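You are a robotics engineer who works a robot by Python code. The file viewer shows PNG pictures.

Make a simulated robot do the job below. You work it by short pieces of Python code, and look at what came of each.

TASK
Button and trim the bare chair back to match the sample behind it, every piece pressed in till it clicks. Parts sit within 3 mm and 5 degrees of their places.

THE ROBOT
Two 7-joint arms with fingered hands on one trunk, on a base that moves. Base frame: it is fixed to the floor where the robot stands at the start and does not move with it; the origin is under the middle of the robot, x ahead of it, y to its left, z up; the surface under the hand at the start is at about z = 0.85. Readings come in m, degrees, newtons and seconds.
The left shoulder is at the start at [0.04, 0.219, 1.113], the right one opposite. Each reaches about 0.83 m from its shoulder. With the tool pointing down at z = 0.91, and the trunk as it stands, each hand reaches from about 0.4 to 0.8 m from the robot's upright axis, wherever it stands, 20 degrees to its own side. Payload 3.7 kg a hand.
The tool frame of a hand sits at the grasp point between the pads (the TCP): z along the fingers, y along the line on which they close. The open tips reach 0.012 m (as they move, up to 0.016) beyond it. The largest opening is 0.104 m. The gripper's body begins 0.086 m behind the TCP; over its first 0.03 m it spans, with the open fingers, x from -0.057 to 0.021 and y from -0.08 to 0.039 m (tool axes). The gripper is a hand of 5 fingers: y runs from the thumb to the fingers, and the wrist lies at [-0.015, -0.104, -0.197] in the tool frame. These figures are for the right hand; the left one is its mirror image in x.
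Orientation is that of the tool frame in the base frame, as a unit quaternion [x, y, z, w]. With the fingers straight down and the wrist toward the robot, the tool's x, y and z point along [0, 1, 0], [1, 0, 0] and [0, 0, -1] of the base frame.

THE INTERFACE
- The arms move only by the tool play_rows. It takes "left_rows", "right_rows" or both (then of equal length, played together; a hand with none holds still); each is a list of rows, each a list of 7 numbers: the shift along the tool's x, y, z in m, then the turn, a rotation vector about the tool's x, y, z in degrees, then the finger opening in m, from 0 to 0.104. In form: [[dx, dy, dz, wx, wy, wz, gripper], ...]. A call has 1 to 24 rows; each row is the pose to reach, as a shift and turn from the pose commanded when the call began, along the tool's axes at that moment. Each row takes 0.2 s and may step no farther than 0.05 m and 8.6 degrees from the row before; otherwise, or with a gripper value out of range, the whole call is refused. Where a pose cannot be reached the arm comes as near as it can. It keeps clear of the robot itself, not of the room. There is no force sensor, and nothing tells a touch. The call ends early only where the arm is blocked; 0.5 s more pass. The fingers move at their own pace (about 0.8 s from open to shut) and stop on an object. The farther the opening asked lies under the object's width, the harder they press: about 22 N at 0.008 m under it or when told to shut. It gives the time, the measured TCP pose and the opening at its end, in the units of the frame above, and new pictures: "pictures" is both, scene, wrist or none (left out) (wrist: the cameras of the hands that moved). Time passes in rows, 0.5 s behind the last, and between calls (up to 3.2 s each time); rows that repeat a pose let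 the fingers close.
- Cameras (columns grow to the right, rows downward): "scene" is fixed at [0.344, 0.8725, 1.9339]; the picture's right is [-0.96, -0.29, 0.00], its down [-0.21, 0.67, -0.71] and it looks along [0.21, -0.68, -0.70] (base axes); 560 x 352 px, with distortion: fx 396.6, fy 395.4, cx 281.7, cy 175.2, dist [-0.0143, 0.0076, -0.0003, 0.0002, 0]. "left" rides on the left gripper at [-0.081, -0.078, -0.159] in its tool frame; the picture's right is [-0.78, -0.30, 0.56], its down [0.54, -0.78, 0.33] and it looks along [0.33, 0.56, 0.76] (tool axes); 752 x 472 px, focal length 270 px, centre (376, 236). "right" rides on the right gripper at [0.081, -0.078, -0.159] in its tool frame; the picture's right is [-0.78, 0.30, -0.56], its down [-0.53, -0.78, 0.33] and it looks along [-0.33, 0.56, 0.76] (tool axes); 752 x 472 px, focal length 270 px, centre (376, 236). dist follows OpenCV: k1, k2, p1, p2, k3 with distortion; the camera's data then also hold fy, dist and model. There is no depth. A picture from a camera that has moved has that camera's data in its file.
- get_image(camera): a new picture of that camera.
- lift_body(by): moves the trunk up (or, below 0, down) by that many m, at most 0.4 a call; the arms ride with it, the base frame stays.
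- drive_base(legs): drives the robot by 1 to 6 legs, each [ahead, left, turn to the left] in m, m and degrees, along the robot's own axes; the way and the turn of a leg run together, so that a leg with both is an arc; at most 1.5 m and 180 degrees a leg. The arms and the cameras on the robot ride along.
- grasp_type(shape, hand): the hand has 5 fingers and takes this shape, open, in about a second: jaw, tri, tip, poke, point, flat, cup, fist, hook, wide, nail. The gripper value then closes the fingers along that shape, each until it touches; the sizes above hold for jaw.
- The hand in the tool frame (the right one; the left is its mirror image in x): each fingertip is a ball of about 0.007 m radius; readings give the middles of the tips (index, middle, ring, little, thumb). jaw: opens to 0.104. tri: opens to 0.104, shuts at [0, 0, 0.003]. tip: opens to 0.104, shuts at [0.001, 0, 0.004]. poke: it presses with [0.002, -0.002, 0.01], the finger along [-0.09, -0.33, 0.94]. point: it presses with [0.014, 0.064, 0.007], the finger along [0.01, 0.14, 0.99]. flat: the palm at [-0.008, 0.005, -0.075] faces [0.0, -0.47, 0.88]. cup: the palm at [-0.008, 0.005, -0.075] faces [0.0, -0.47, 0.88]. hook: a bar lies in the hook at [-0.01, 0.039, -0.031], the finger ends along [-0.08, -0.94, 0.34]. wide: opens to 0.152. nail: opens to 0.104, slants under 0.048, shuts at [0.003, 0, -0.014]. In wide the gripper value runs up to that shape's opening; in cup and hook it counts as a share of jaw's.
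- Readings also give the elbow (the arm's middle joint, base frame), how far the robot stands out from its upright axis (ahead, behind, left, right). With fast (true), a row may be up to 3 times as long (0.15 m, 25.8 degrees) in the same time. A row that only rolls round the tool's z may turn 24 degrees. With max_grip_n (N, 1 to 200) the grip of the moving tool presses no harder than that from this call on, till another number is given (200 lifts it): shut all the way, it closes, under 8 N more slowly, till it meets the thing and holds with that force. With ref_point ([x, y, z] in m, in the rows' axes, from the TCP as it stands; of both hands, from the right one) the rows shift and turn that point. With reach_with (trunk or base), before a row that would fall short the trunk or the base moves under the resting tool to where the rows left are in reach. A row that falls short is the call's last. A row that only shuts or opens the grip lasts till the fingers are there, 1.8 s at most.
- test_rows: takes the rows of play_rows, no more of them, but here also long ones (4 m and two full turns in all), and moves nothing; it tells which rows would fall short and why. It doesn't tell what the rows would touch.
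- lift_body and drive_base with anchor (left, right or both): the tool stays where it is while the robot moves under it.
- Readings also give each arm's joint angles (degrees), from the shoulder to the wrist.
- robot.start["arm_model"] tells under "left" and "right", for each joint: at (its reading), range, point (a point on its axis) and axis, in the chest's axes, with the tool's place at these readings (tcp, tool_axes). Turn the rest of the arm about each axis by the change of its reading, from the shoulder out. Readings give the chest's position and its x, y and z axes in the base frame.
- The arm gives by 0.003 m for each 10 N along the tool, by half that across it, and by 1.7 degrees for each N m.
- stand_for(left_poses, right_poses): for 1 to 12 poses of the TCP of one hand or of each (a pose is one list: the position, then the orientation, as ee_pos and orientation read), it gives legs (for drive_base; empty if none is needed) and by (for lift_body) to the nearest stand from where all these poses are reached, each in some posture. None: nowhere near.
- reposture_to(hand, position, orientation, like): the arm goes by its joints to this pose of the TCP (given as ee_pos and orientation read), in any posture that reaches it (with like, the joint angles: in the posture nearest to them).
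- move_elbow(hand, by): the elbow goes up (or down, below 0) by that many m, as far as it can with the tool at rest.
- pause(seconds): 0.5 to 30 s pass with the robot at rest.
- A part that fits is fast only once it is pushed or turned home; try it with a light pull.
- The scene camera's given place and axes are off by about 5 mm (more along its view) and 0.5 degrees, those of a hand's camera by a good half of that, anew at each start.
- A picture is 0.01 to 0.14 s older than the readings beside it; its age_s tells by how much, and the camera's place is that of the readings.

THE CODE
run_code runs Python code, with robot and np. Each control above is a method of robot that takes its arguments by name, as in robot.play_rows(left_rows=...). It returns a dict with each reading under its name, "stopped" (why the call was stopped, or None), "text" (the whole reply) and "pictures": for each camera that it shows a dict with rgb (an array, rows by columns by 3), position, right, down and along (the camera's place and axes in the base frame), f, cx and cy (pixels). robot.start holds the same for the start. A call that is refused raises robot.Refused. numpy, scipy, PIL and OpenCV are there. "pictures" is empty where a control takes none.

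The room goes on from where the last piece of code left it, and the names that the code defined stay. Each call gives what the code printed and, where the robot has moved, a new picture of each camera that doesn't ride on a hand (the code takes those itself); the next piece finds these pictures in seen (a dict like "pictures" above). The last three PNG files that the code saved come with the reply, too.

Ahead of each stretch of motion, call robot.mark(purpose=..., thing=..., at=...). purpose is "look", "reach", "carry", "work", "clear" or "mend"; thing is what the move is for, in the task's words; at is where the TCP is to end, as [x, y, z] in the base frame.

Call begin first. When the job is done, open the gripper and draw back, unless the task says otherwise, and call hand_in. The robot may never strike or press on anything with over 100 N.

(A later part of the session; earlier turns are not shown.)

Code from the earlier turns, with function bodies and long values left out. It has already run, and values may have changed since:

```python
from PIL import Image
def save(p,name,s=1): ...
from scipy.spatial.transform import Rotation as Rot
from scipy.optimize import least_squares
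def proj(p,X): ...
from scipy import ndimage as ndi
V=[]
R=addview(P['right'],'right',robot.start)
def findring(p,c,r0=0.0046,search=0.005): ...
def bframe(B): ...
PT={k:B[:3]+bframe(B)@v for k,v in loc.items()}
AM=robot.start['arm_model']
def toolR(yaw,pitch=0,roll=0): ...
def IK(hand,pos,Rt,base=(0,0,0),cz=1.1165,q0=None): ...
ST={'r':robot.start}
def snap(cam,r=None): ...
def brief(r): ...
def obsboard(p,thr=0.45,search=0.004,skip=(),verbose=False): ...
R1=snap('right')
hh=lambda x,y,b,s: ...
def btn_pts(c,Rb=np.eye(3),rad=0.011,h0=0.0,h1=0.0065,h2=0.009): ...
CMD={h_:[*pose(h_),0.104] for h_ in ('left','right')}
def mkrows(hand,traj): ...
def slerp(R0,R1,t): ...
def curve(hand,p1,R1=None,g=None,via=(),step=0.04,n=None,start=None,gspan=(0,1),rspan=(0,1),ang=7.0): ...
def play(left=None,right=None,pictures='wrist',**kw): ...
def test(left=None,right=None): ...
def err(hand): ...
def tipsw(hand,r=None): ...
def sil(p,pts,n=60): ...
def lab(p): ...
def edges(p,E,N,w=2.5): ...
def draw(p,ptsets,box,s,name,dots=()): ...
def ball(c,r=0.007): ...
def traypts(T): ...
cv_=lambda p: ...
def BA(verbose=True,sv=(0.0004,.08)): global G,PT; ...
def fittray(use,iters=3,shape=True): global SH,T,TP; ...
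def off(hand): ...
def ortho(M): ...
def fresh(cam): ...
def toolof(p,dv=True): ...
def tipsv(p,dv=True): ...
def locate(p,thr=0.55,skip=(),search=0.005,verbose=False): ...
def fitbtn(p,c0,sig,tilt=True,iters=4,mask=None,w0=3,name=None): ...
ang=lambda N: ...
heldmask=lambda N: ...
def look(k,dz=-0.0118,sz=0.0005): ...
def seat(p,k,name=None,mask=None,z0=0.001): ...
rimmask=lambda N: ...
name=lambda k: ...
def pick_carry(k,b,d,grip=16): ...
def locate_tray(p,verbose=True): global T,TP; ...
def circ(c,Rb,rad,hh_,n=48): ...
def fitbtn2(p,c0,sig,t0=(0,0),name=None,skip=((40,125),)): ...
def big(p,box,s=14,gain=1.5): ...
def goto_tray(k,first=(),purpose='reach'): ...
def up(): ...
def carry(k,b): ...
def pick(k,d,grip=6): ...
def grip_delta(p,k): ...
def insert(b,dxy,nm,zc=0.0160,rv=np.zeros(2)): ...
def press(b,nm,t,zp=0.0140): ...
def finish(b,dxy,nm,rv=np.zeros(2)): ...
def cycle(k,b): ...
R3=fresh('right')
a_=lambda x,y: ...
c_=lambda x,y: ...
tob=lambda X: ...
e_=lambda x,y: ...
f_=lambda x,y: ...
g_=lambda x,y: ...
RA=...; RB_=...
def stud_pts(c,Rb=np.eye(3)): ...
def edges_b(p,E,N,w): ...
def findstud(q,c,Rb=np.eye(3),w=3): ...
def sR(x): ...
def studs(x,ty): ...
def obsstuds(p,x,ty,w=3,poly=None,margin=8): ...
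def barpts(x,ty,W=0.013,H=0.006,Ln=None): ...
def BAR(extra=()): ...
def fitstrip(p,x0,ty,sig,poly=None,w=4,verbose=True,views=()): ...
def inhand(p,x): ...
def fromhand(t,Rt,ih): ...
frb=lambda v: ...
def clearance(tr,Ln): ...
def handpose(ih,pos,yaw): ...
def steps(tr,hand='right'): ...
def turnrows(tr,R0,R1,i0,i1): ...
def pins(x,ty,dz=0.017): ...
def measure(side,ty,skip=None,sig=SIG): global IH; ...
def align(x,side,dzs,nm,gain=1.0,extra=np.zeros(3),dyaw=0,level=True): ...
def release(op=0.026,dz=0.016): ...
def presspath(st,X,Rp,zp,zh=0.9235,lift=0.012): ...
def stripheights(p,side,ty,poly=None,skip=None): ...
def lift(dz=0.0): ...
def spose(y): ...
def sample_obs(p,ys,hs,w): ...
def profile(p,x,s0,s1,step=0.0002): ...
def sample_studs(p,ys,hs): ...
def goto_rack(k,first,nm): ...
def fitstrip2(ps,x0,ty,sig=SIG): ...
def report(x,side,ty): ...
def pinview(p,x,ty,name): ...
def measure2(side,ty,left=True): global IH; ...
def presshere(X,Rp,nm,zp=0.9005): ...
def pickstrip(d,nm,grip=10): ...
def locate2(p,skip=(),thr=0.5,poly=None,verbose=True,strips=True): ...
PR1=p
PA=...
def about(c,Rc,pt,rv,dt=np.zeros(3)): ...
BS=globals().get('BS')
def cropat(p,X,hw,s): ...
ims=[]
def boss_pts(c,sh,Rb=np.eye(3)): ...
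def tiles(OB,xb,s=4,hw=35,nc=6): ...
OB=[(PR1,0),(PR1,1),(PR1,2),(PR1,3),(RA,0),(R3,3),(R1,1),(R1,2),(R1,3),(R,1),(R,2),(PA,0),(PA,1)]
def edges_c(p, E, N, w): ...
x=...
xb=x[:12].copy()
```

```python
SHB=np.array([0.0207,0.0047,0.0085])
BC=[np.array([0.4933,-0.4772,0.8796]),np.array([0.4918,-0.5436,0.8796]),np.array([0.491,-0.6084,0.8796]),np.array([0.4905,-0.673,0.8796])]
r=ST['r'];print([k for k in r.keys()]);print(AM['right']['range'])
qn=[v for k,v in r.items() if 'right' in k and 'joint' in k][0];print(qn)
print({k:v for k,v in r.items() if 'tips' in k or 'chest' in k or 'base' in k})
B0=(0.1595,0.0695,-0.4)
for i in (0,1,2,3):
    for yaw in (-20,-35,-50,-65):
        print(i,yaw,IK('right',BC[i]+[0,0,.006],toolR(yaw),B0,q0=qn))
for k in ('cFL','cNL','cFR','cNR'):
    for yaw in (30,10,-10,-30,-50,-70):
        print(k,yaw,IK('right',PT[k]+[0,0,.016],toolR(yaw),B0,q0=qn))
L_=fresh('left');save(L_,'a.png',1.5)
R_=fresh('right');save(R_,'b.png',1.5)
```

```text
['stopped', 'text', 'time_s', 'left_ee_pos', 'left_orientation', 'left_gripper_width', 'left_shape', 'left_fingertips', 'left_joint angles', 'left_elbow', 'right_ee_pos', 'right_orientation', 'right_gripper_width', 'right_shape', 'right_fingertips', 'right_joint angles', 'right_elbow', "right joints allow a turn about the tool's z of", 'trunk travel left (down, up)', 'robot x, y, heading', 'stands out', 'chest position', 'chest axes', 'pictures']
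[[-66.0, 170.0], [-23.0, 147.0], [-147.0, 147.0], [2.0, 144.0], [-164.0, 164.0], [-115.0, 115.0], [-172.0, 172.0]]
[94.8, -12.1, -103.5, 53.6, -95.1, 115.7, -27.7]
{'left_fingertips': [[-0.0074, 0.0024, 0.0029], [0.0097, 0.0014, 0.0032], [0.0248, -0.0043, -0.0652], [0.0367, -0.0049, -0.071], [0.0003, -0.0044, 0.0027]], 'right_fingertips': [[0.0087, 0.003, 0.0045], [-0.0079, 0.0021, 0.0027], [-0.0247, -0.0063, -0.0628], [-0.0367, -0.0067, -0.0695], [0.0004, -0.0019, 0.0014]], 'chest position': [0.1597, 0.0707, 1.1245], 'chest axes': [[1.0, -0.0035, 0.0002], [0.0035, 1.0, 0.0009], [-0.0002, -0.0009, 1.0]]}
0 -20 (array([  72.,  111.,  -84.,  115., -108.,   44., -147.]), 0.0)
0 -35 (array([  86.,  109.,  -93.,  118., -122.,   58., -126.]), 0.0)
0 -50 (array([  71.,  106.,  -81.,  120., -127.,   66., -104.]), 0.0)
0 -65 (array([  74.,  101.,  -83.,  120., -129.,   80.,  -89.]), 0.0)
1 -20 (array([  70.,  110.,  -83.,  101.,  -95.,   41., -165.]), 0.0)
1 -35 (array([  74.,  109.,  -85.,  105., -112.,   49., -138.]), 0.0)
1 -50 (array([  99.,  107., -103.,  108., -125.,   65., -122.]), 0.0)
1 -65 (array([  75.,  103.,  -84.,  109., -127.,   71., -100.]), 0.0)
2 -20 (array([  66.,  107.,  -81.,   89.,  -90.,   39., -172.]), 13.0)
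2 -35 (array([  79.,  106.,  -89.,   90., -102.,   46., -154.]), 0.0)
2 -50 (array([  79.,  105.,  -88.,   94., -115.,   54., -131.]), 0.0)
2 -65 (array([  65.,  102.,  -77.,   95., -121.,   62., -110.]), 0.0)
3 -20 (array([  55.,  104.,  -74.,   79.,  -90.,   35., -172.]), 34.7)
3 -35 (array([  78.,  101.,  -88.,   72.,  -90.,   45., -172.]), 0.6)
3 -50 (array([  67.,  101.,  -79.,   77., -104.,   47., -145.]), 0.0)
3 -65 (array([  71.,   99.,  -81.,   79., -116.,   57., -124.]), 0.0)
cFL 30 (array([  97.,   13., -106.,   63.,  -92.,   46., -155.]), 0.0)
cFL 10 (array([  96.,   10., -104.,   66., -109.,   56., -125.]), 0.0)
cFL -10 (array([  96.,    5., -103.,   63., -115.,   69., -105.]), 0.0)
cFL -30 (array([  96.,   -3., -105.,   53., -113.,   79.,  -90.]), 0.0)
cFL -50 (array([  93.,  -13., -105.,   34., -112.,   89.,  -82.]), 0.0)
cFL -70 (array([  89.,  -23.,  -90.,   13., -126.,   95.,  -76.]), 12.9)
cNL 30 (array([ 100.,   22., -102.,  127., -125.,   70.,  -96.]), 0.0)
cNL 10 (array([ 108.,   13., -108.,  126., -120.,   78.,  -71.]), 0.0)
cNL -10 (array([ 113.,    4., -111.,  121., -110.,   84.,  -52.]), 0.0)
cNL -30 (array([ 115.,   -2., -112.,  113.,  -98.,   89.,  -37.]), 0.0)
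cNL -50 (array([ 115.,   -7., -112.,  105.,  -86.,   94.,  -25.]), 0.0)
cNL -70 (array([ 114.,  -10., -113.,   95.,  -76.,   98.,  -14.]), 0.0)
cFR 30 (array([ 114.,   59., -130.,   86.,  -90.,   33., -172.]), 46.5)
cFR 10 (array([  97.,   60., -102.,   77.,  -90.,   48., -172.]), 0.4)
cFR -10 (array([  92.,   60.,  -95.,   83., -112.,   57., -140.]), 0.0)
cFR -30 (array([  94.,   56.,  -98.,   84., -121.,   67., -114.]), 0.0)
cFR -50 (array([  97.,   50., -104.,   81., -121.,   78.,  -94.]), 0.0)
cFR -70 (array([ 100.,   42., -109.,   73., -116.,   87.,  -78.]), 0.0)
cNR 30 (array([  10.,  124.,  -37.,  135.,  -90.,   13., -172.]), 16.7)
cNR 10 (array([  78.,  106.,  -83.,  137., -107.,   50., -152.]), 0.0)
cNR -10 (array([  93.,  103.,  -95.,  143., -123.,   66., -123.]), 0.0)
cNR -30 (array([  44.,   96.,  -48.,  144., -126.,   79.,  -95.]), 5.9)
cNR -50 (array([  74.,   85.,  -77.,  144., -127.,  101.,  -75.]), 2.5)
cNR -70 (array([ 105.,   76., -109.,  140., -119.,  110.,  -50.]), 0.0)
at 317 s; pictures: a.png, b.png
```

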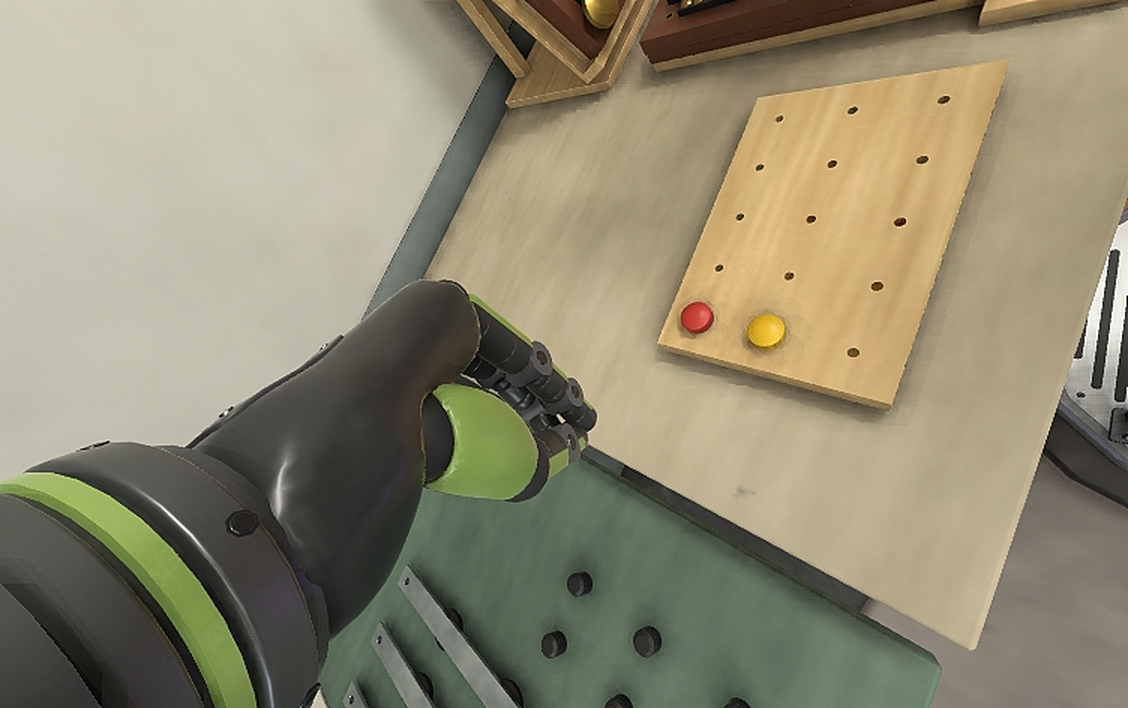

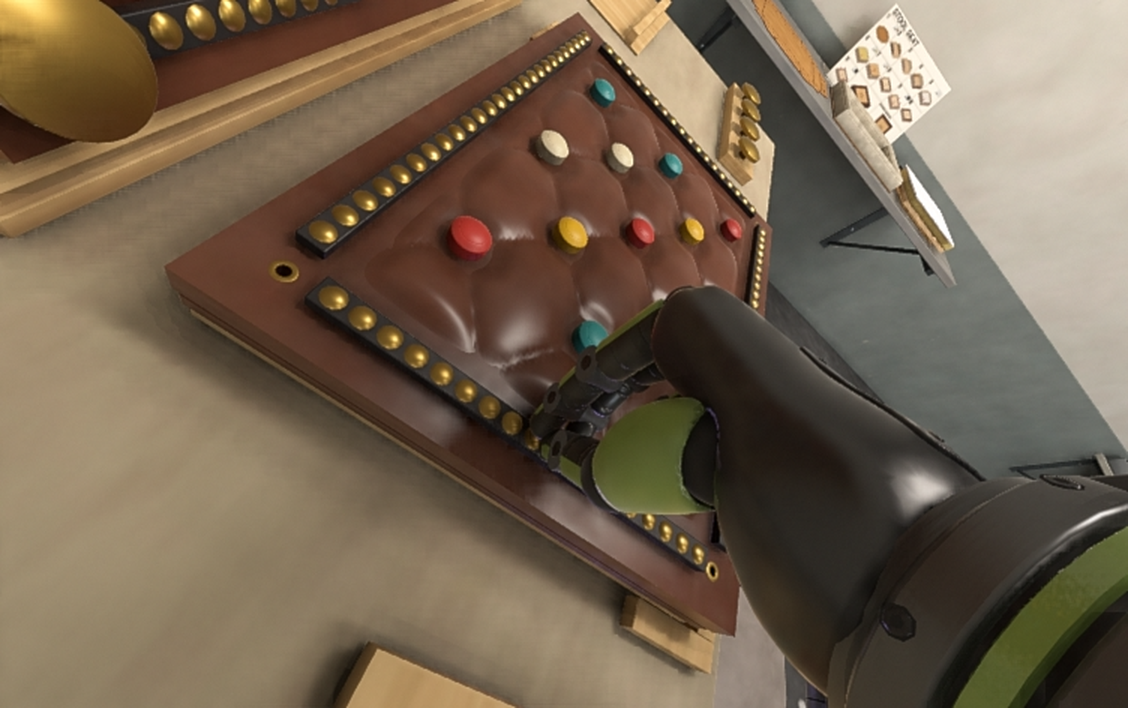

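```python
def jt(): return ST['r']['right_joint angles']
Rp=toolR(-35,-1)
tr=lift()
H=np.r_[BC[0][:2]+[0.001,-0.002],0.912]
tr+=curve('right',H,Rp,0.054,via=[np.r_[tr[-1][0][:2],0.99],np.r_[0.60,-0.25,0.98],np.r_[H[:2],0.99]],start=tr[-1],gspan=(0.3,0.8),rspan=(0.05,0.9),step=0.045)
print(len(tr),steps(tr));print(np.array([t[0] for t in tr]).round(3));print(test(right=tr[:24]))
```

```text
21 (np.float64(0.04399315127141987), np.float64(4.67775271648243))
[[ 0.664  0.075  0.912]
 [ 0.664  0.075  0.921]
 [ 0.663  0.071  0.933]
 [ 0.66   0.056  0.945]
 [ 0.655  0.033  0.954]
 [ 0.648  0.004  0.961]
 [ 0.64  -0.029  0.967]
 [ 0.631 -0.066  0.971]
 [ 0.62  -0.105  0.974]
 [ 0.609 -0.146  0.976]
 [ 0.597 -0.187  0.977]
 [ 0.584 -0.23   0.977]
 [ 0.571 -0.271  0.976]
 [ 0.558 -0.311  0.974]
 [ 0.545 -0.35   0.971]
 [ 0.532 -0.385  0.966]
 [ 0.52  -0.417  0.96 ]
 [ 0.509 -0.444  0.951]
 [ 0.501 -0.465  0.939]
 [ 0.495 -0.477  0.925]
 [ 0.494 -0.479  0.912]]
every row is in reach
right fingertips at the last pose, as now bent (base frame): [[0.501, -0.471, 0.908], [0.491, -0.484, 0.909], [0.474, -0.492, 0.975], [0.466, -0.501, 0.981], [0.492, -0.474, 0.91]]
at 317 s; pictures: scene
```

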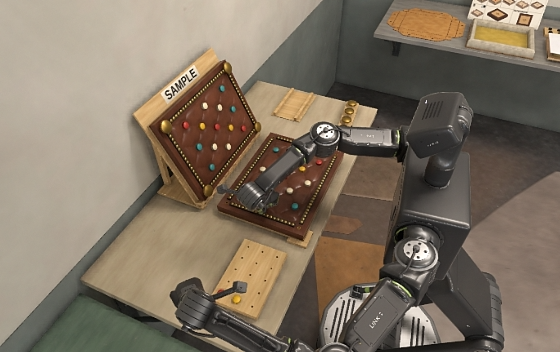

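```python
robot.mark(purpose='reach',thing='corner boss',at=[0.493,-0.477,0.885])
r=play(right=tr,max_grip_n=8);print(err('right'),jt())
B1=snap('right');save(B1,'a.png',1.5)
q=cv_(B1);draw(q,[boss_pts(c,SHB) for c in BC],(260,160,500,400),4,'b.png',dots=B1['tips']@toolof(B1)[1].T+toolof(B1)[0])
print(toolof(B1)[0]-CMD['right'][0],tipsv(B1))
```

```text
right at [ 0.4943 -0.4769  0.9115] err mm [ 0.   2.3 -0.5] deg [-0.18 -0.22 -0.13] w 0.0525 [128.5, 115.2, -118.9, 120.1, -126.1, 74.8, -137.1]
[0.0001 0.0032 0.0006] [[ 0.5271 -0.4884  0.9093]
 [ 0.517  -0.5032  0.909 ]
 [ 0.4735 -0.4921  0.9687]
 [ 0.4657 -0.4995  0.9742]
 [ 0.4656 -0.4565  0.9082]]
at 322 s; pictures: scene, a.png, b.png
```

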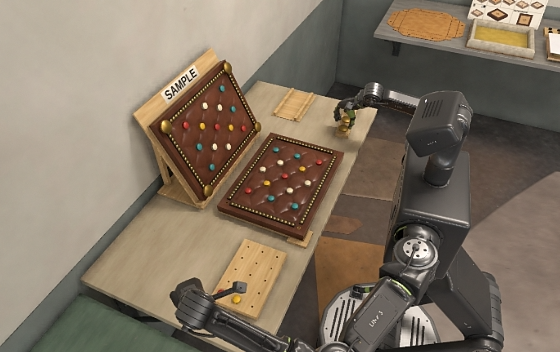

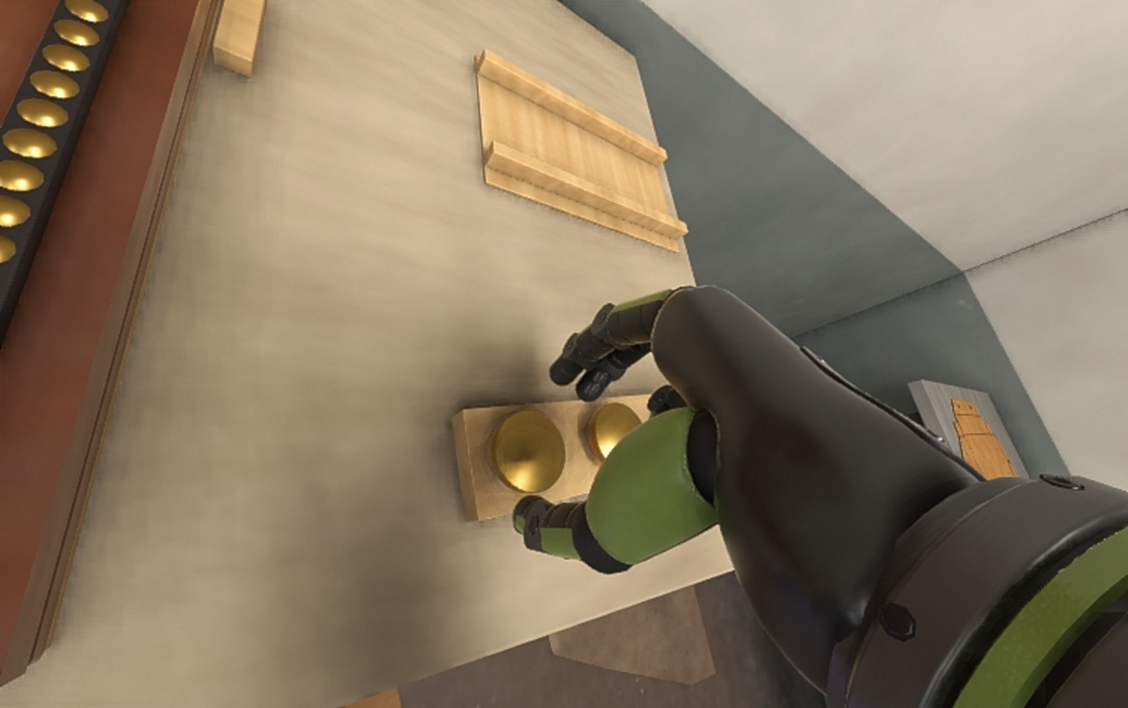

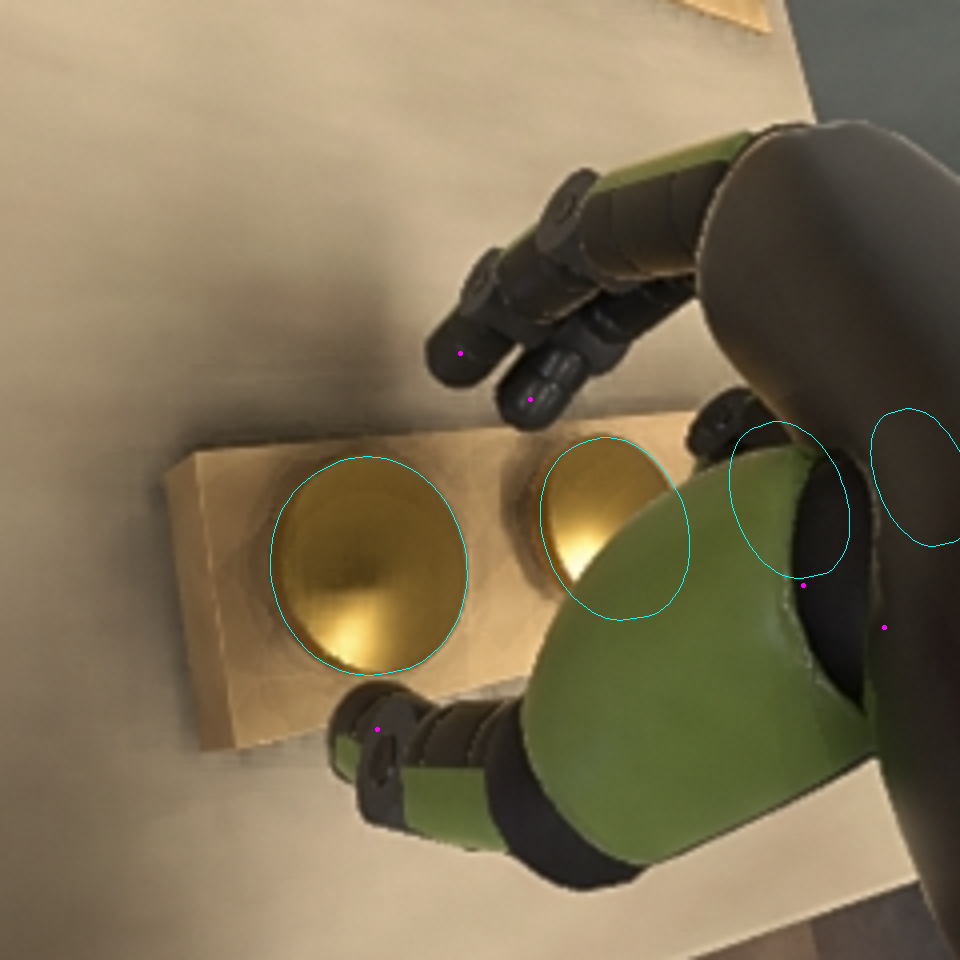

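```python
def tiltR(a,b): return Rot.from_rotvec([a,b,0]).as_matrix()
def fitboss(p,c0,sig,tilt=0.01,iters=5,mask=None,w0=3,name=None,sh=None,ef=edges_c,t0=(0,0)):
    q=cv_(p);x=np.r_[c0,t0];sh=SHB if sh is None else sh;n=64
    mk=lambda x:boss_pts(x[:3],sh,tiltR(x[3],x[4]))
    for it in range(iters):
        E,N=sil(q,mk(x),n);e,g=ef(q,E,N,w0 if it<2 else 1.2);w=np.minimum(g/10,1)
        if mask is not None: w=w*mask(E,N)
        f=lambda x:np.r_[((sil(q,mk(x),n)[0]-e)*N).sum(1)*w/0.5,(x[:3]-c0)/sig,(x[3:]-t0)/np.radians(tilt)]
        s=least_squares(f,x,x_scale=0.001,loss='soft_l1',f_scale=1);x=s.x
    m=E.mean(0).astype(int);box=(m[0]-45,m[1]-45,m[0]+45,m[1]+45)
    im=draw(q,[mk(x)],box,8,None)
    from PIL import ImageDraw
    d=ImageDraw.Draw(im)
    for u,ww in zip(e,w):
        if ww>0.05: a=(u-box[:2]+.5)*8;d.ellipse([a[0]-2,a[1]-2,a[0]+2,a[1]+2],fill=(255,0,int(255*ww)))
    if name: im.save(name)
    return x,round(float(np.sqrt((s.fun[:n]**2).sum()/max((w>0.05).sum(),1))*0.5),2)
for ef in (edges,edges_c):
    print(fitboss(B1,BC[0],np.array([.002,.002,.0005]),ef=ef),fitboss(B1,BC[0],np.array([.004,.004,.005]),tilt=5,ef=ef,name='a.png'))
def pinchc(p):
    T=tipsv(p);f=(T[0]+T[1])/2;d=(f-T[4]);d[2]=0;d/=np.linalg.norm(d)
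    return (f+T[4])/2+0.0007*d
print(pinchc(B1))
```

```text
(array([ 0.4939, -0.4802,  0.8769,  0.    ,  0.    ]), 0.44) (array([ 0.4935, -0.4783,  0.8799,  0.1196,  0.0315]), 0.22)
(array([ 0.4931, -0.4774,  0.8793,  0.    ,  0.    ]), 0.2) (array([ 0.4931, -0.4778,  0.8786, -0.0061,  0.0153]), 0.2)
[ 0.4944 -0.4765  0.9087]
at 322 s; pictures: a.png
```

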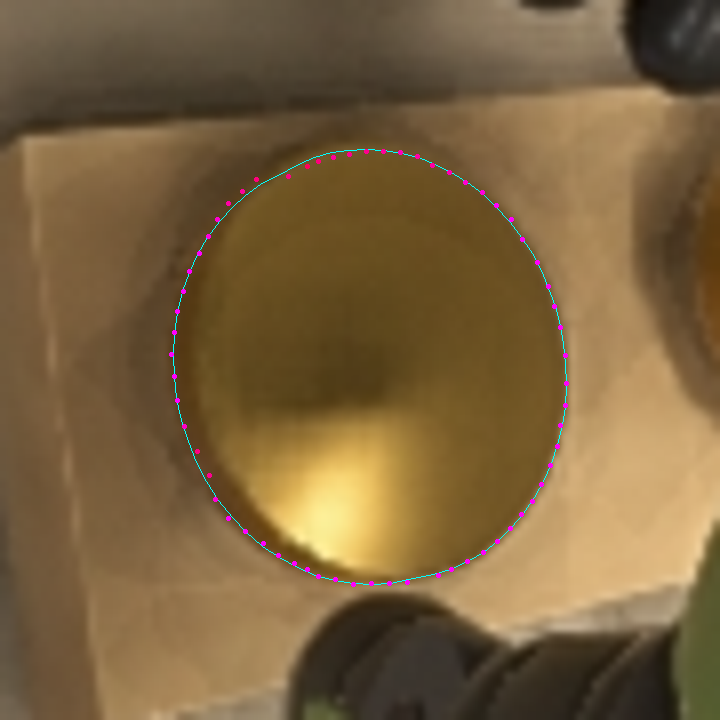

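```python
c,Rc,g=CMD['right'];d=np.array([0.4931,-0.4774,0.8812])-pinchc(B1)
tr=[(c+d*[1,1,f],Rc,g) for f in (0.35,0.72,0.93,1.0)]
r=play(right=tr);print(err('right'))
B2=snap('right');x2,e=fitboss(B2,np.array([0.4931,-0.4774,0.8793]),np.array([.002,.002,.0007]),name='a.png');print(x2,e,pinchc(B2),tipsv(B2)[[0,1,4]])
draw(cv_(B2),[boss_pts(x2[:3],SHB)],(290,210,440,370),6,'b.png',dots=tipsv(B2)[[0,1,4]]);
```

```text
right at [ 0.4927 -0.4783  0.8855] err mm [-0.3  1.8  1. ] deg [-0.18 -0.22 -0.13] w 0.0525
[ 0.4919 -0.4791  0.8788 -0.      0.    ] 0.3 [ 0.4918 -0.4788  0.8819] [[ 0.5245 -0.4907  0.8825]
 [ 0.5144 -0.5054  0.8822]
 [ 0.4631 -0.4587  0.8814]]
at 323 s; pictures: scene, a.png, b.png
```

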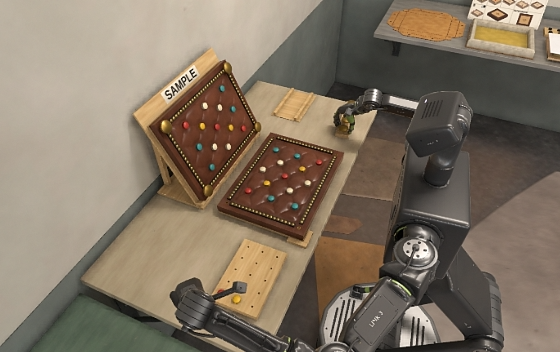

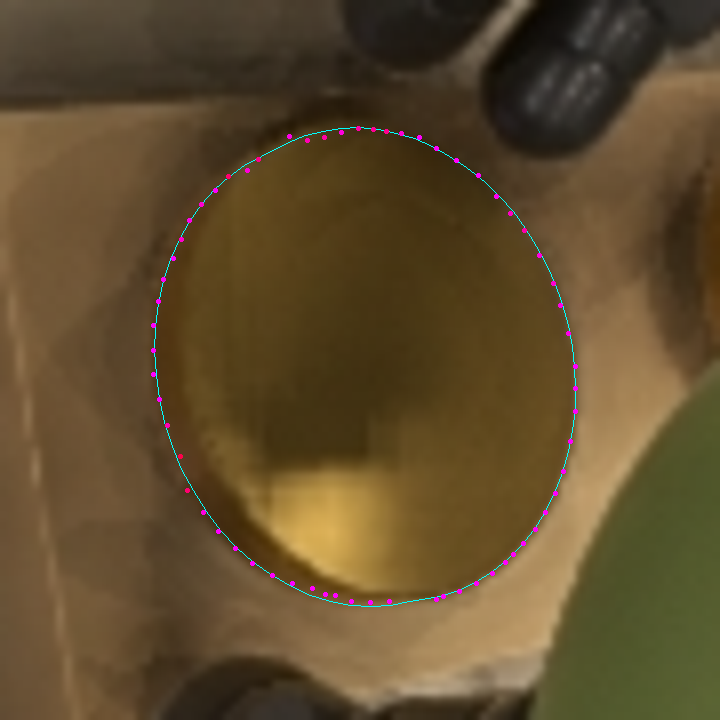

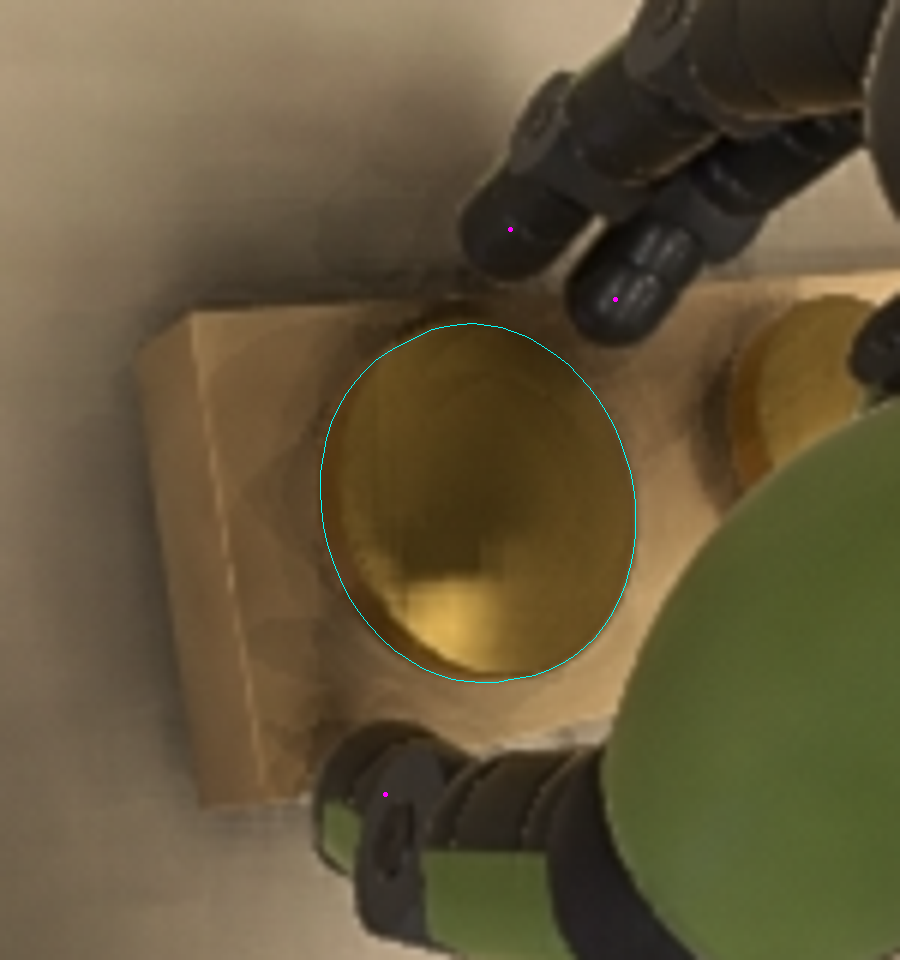

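```python
c,Rc,g=CMD['right'];c=c+[0,0,-0.0007]
r=play(right=[(c,Rc,0.046),(c,Rc,0.030),(c,Rc,0.030)],max_grip_n=8);print(err('right'))
B3=snap('right')
def tipmask(p,rad=0.0105):
    q=cv_(p);T=tipsv(p)[[0,1,4]];uv=proj(q,T);rr=rad*q['f']/((T-q['position'])@q['along'])*[1,1,1.35]
    return lambda E,N:(np.linalg.norm(E[:,None]-uv[None],axis=2)>rr).all(1)*1.0
x3,e=fitboss(B3,x2[:3],np.array([.002,.002,.0007]),tilt=3,name='a.png',mask=tipmask(B3));print(x3[:3],np.degrees(x3[3:]),e,pinchc(B3),B3['tips'][[0,1,4]])
draw(cv_(B3),[boss_pts(x3[:3],SHB,tiltR(*x3[3:]))],(290,210,440,370),6,'b.png',dots=tipsv(B3)[[0,1,4]]);
```

```text
right at [ 0.4937 -0.4766  0.8841] err mm [0.7 3.5 0.3] deg [-0.18 -0.22 -0.13] w 0.038
[ 0.4922 -0.4783  0.8786] [ 0.4834 -1.1099] 0.22 [ 0.4929 -0.4772  0.8808] [[ 0.0089  0.0263  0.0041]
 [-0.0086  0.0259  0.004 ]
 [ 0.0003 -0.025   0.0024]]
at 325 s; pictures: scene, a.png, b.png
```

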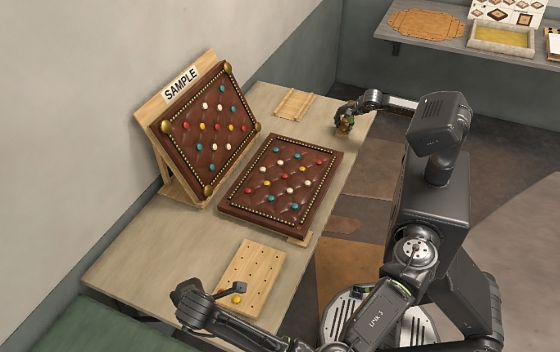

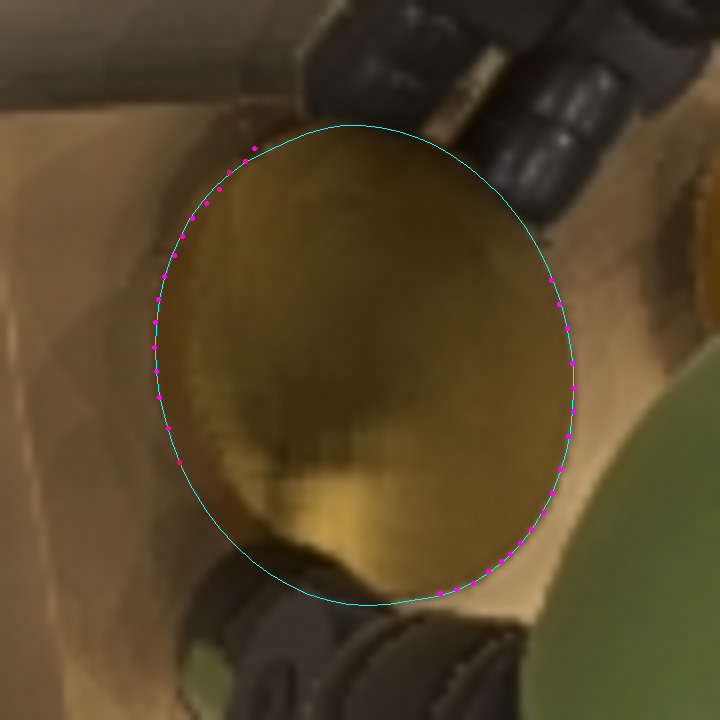

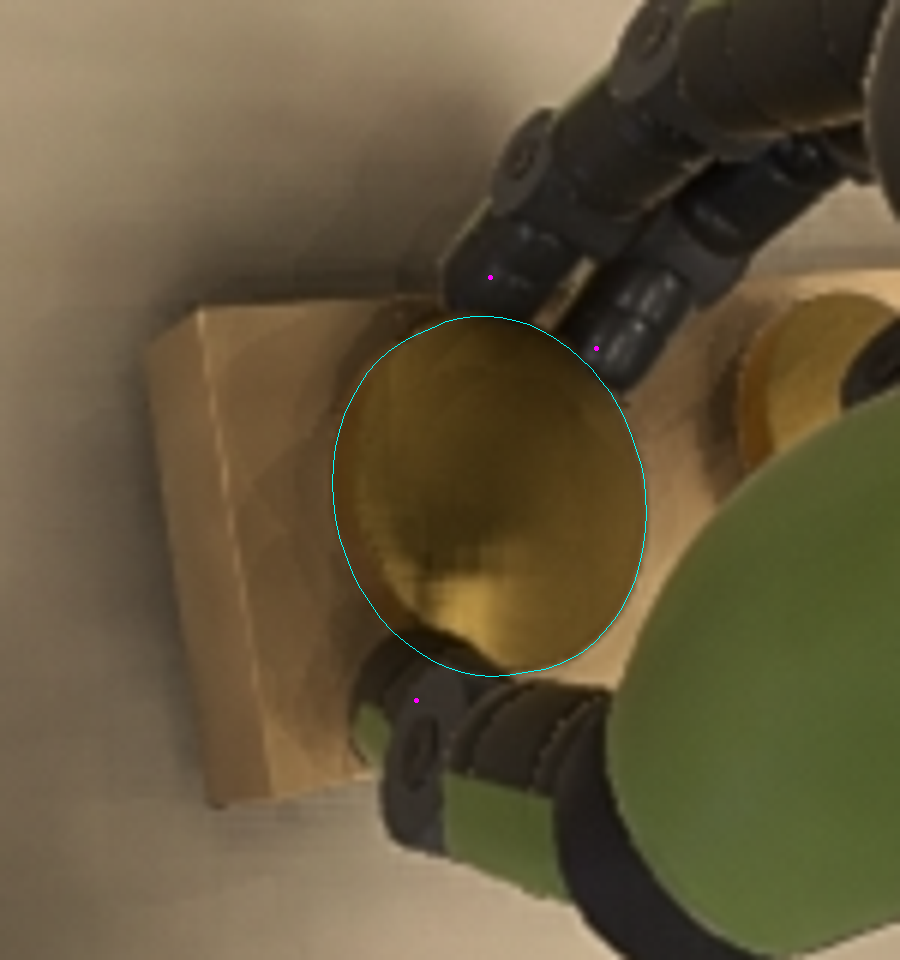

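```python
def carryboss(k,yaw,zh=0.947,off=(0.0012,-0.0024),zv=1.0):
    c,Rc,g=CMD['right']
    tr=[(c+[0,0,z],Rc,g) for z in (0.004,0.012,0.022)]
    H=np.r_[PT[k][:2]+off,zh];Rp=toolR(yaw,-1)
    tr+=curve('right',H,Rp,g,via=[np.r_[c[:2],zv],np.r_[H[:2]*0.97+c[:2]*0.03,zv]],start=tr[-1],rspan=(0.05,0.92),step=0.045)
    return tr
tr=carryboss('cFL',10)
print(len(tr),steps(tr));print(np.array([t[0] for t in tr]).round(3));print(test(right=tr[:24]))
```

```text
23 (np.float64(0.04377940754908599), np.float64(3.482327586206902))
[[ 0.493 -0.48   0.888]
 [ 0.493 -0.48   0.896]
 [ 0.493 -0.48   0.906]
 [ 0.495 -0.477  0.918]
 [ 0.501 -0.465  0.932]
 [ 0.512 -0.446  0.943]
 [ 0.526 -0.422  0.953]
 [ 0.542 -0.393  0.96 ]
 [ 0.56  -0.362  0.967]
 [ 0.579 -0.328  0.972]
 [ 0.6   -0.291  0.977]
 [ 0.621 -0.254  0.98 ]
 [ 0.642 -0.216  0.982]
 [ 0.664 -0.178  0.983]
 [ 0.685 -0.14   0.983]
 [ 0.706 -0.104  0.982]
 [ 0.725 -0.07   0.98 ]
 [ 0.743 -0.037  0.977]
 [ 0.76  -0.008  0.973]
 [ 0.774  0.017  0.969]
 [ 0.786  0.038  0.963]
 [ 0.795  0.053  0.956]
 [ 0.799  0.061  0.947]]
every row is in reach
right fingertips at the last pose, as now bent (base frame): [[0.823, 0.078, 0.941], [0.826, 0.06, 0.941], [0.795, 0.039, 1.007], [0.796, 0.028, 1.012], [0.775, 0.06, 0.941]]
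at 325 s; pictures: scene
```

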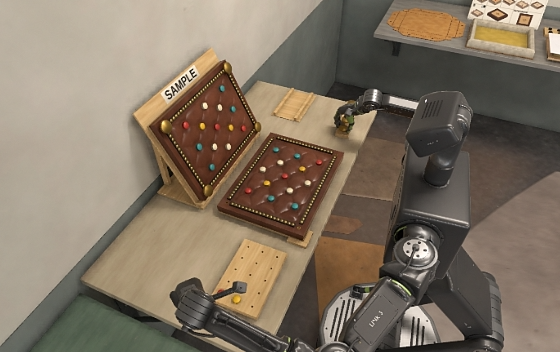

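```python
robot.mark(purpose='carry',thing='corner boss',at=[float(PT['cFL'][0]),float(PT['cFL'][1]),0.91])
r=play(right=tr);print(err('right'),jt())
B4=snap('right');save(B4,'a.png',1.5);locate2(B4)
def held(p,pref,xref,name='b.png',tilt=3):
    t0,R0=toolof(pref);t,Rt=toolof(p);Q=Rt@R0.T
    c0=t+Q@(xref[:3]-t0);n0=Q@tiltR(*xref[3:])[:,2];tl=np.array([-n0[1],n0[0]])
    x,e=fitboss(p,c0,np.array([.002,.002,.0004]),tilt=tilt,name=name,mask=tipmask(p),t0=tl)
    print('held: moved in hand',((x[:3]-c0)*1000).round(2),'tilt',np.degrees(x[3:]).round(1),'was',np.degrees(tl).round(1),'rms',e,'tool-cmd',((t-CMD['right'][0])*1000).round(1))
    return x
x4=held(B4,B3,x3)
def pintip(x,Lp=0.0215): return x[:3]-tiltR(*x[3:])[:,2]*Lp
print('pin-hole',((pintip(x4)-PT['cFL'])*1000).round(2),'centre-hole',((x4[:3]-PT['cFL'])*1000).round(2))
X,s,_=findring(cv_(B4),PT['cFL']);print('ring',((X-PT['cFL'])*1000).round(2),s)
draw(cv_(B4),[boss_pts(x4[:3],SHB,tiltR(*x4[3:])),circ(PT['cFL'],np.eye(3),0.0057,0)],(270,220,430,370),6,'c.png',dots=[pintip(x4)]);
```

```text
right at [0.7981 0.0635 0.9438] err mm [-1.1  2.3 -3.2] deg [-0.18  0.09  0.3 ] w 0.0376 [103.4, 10.8, -110.2, 69.0, -103.0, 53.9, -123.2]
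locate {'b00': 0.3, 'cFL': 0.2} studs 15 [ 0.4 -0.1  0.6] [0.03 0.02 0.01]
held: moved in hand [ 0.49 -0.19 -0.11] tilt [2.2 0.2] was [ 0.9 -0.2] rms 0.2 tool-cmd [-1.5  1.6 -3.9]
pin-hole [ 1.69 -0.98 25.98] centre-hole [ 1.75 -1.81 47.47]
ring [ 0. -0.  0.] 0.67691636
at 331 s; pictures: scene, a.png, b.png, c.png
```

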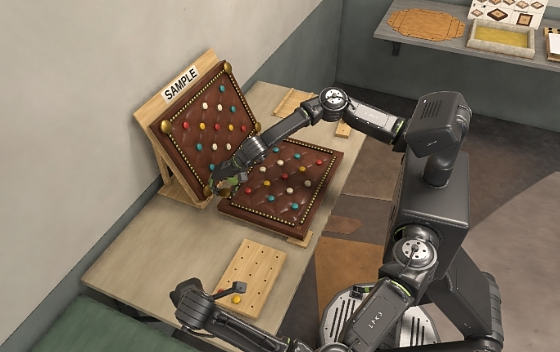

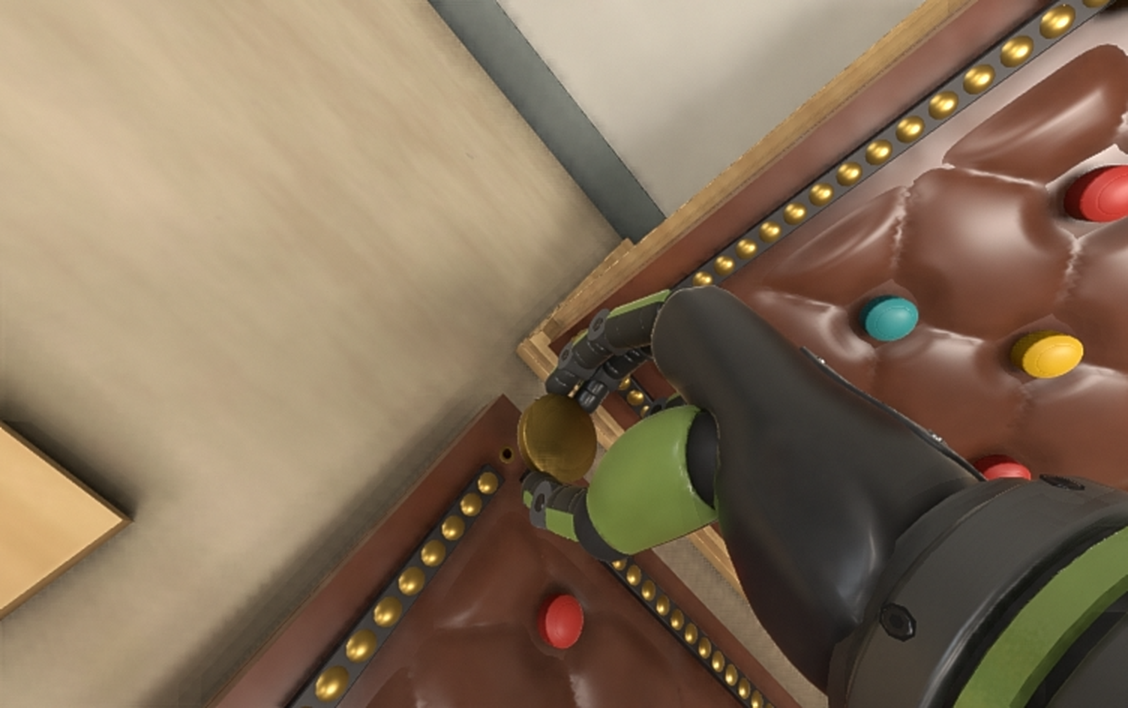

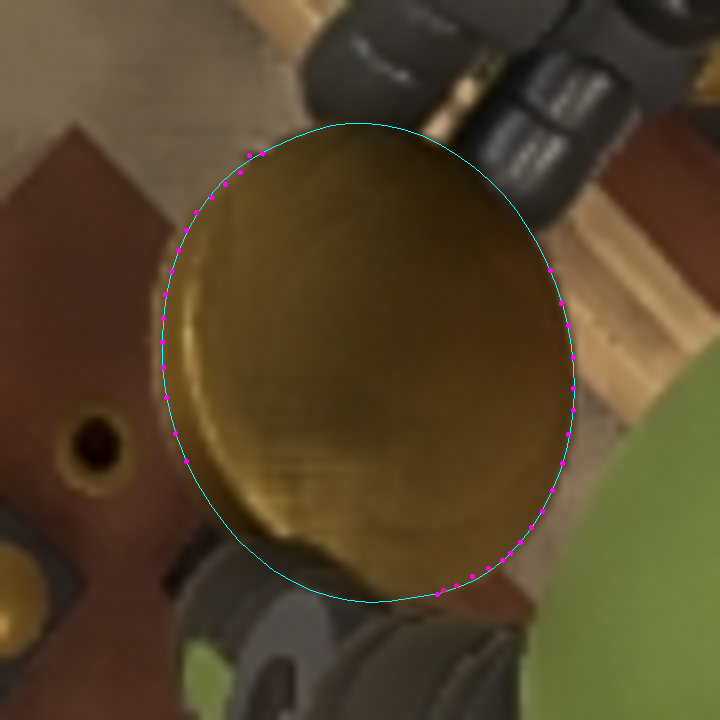

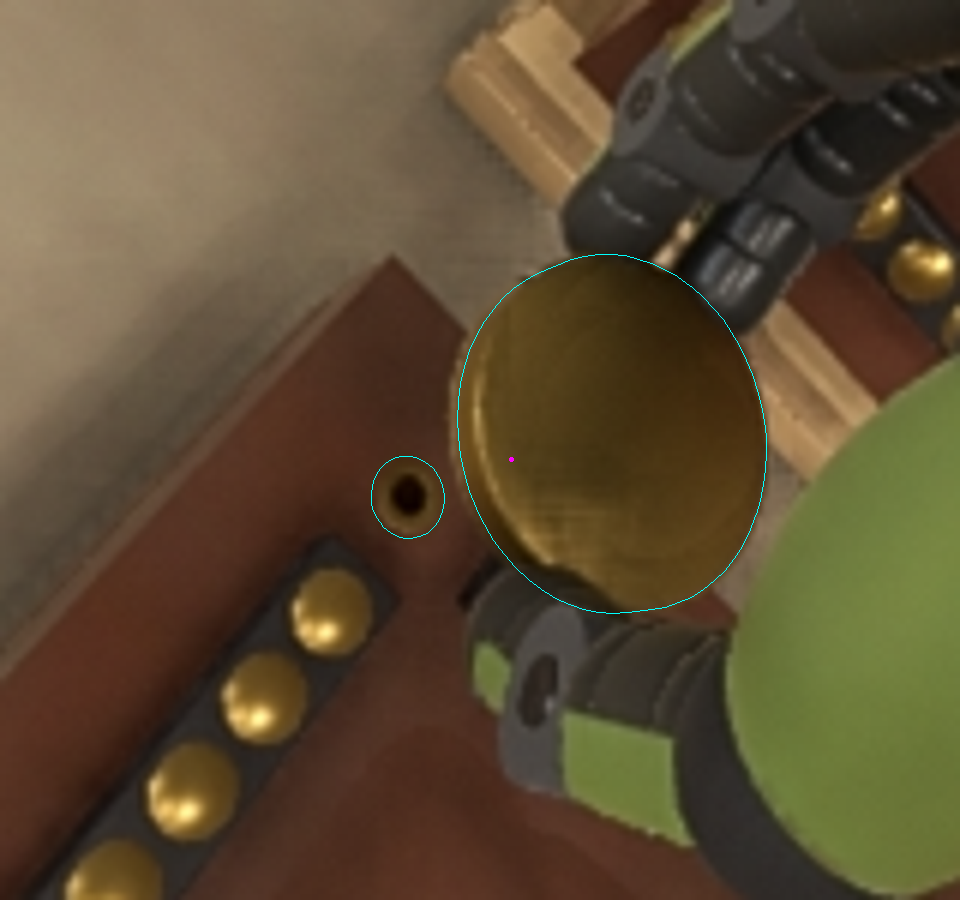

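```python
box=(335,250,407,330)
Image.fromarray(np.hstack([big(B3,box,10,1.6),big(B4,box,10,1.6)])).save('a.png')
for p in (B2,B3,B4):
    print(p['rgb'][287:291,340:354].mean(0).round(0).astype(int).tolist())
    print(p['rgb'][294:298,392:402].mean(0).round(0).astype(int).tolist())
```

```text
[[88, 68, 42], [90, 69, 43], [94, 70, 43], [80, 55, 24], [80, 53, 20], [82, 54, 18], [86, 60, 22], [90, 67, 26], [92, 70, 29], [91, 69, 28], [90, 68, 28], [88, 66, 27], [85, 64, 24], [88, 67, 27]]
[[99, 75, 32], [101, 76, 34], [100, 76, 35], [102, 77, 38], [140, 112, 75], [156, 126, 86], [158, 125, 82], [156, 123, 80], [157, 124, 80], [162, 128, 84]]
[[89, 68, 42], [90, 68, 42], [91, 70, 44], [92, 71, 44], [96, 72, 45], [81, 56, 25], [80, 53, 19], [82, 56, 20], [82, 58, 20], [86, 64, 25], [90, 69, 30], [86, 65, 26], [85, 64, 25], [84, 63, 25]]
[[97, 73, 31], [99, 75, 32], [100, 76, 33], [101, 77, 34], [100, 75, 34], [107, 81, 42], [148, 119, 80], [153, 122, 82], [154, 122, 80], [154, 121, 78]]
[[66, 40, 27], [67, 41, 28], [66, 40, 26], [67, 41, 25], [79, 53, 30], [118, 90, 58], [108, 80, 38], [104, 74, 28], [115, 86, 34], [168, 140, 86], [114, 89, 38], [93, 70, 25], [94, 72, 30], [92, 70, 30]]
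[[78, 52, 19], [78, 53, 20], [78, 53, 20], [77, 52, 20], [74, 50, 20], [76, 54, 28], [114, 93, 68], [119, 96, 69], [137, 110, 79], [152, 120, 84]]
at 331 s; pictures: a.png
```

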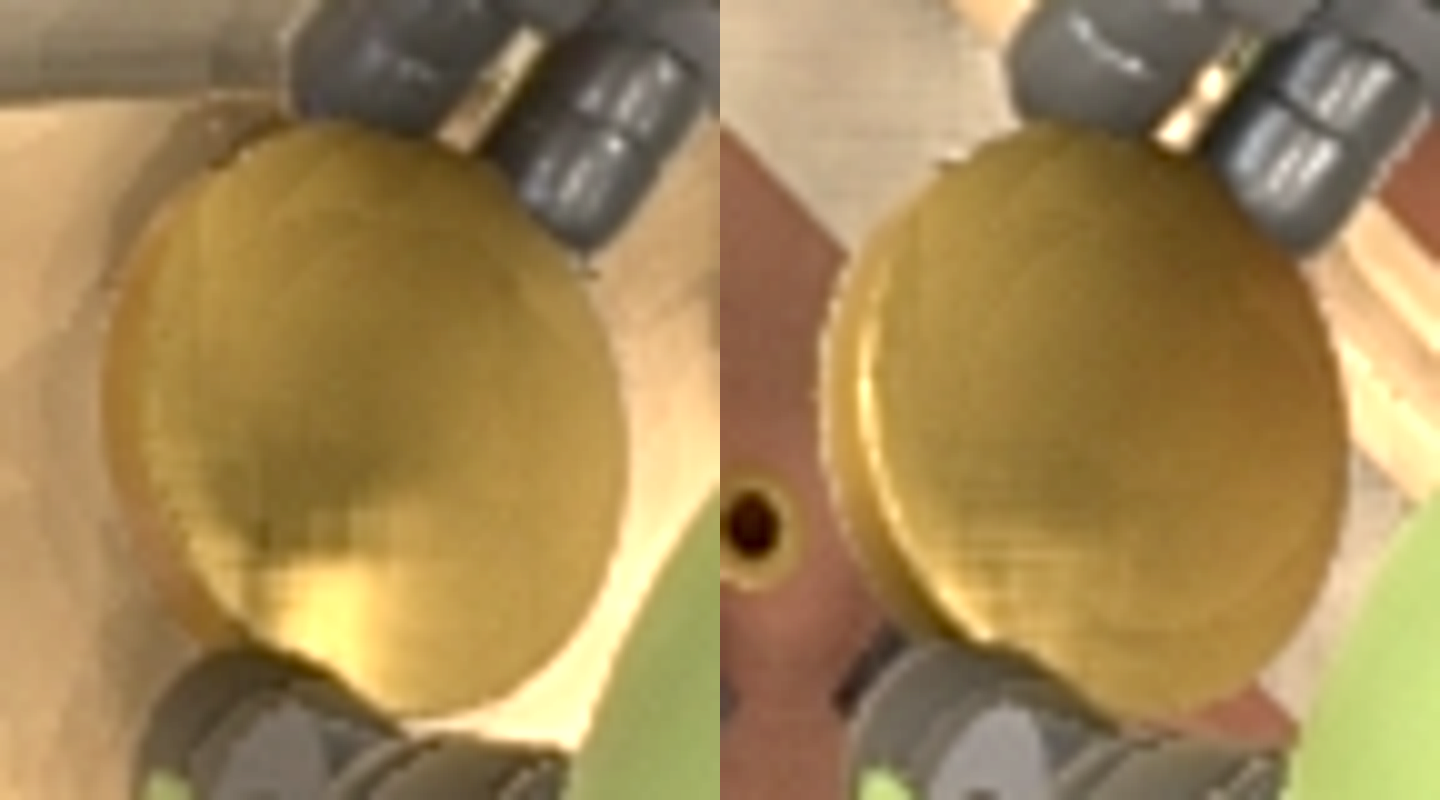

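```python
x3,e=fitboss(B3,np.r_[x2[:2],0.8791],np.array([.002,.002,.00002]),mask=tipmask(B3));print(x3,e)
t0,R0=toolof(B3);HOLD=[R0.T@(x3[:3]-t0),R0.T@np.array([0,0,1.])];print(HOLD)
def bossnow(p,k,Lp=0.0215):
    t,Rt=toolof(p);c=t+Rt@HOLD[0];n=Rt@HOLD[1];d=c-n*Lp-PT[k]
    print('pin-hole',(d*1000).round(2),'rim over plane',round((c[2]-PT[k][2])*1000,1),'lean',np.degrees(n[:2]).round(2),'tool-cmd',((t-CMD['right'][0])*1000).round(1));return d,c,n
d,c_,n_=bossnow(B4,'cFL')
c,Rc,g=CMD['right'];dz=0.028-(c_[2]-PT['cFL'][2])
tr=[(c+np.r_[-d[:2]*fx,dz*fz],Rc,g) for fx,fz in ((0.7,0.4),(1,0.8),(1,1))]
r=play(right=tr);print(err('right'))
B5=snap('right');locate2(B5,skip=('cFL',));d,c_,n_=bossnow(B5,'cFL')
Image.fromarray(np.hstack([big(B4,(315,250,407,340),8,1.6),big(B5,(315,250,407,340),8,1.6)])).save('a.png')
```

```text
[ 0.4922 -0.478   0.8791  0.     -0.    ] 0.33
[array([-0.0008,  0.0012,  0.005 ]), array([ 0.    ,  0.0207, -0.9998])]
pin-hole [ 1.   -1.44 26.59] rim over plane 48.1 lean [0.26 0.22] tool-cmd [-1.5  1.6 -3.9]
right at [0.7985 0.0658 0.9243] err mm [ 0.3  3.1 -2.6] deg [-0.18  0.09  0.3 ] w 0.0376
locate {'b00': 0.2} studs 15 [0.3 0.5 0.6] [-0.01  0.01  0.01]
pin-hole [0.8  1.41 7.84] rim over plane 29.3 lean [0.27 0.2 ] tool-cmd [-0.7  3.  -2.6]
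at 332 s; pictures: scene, a.png
```

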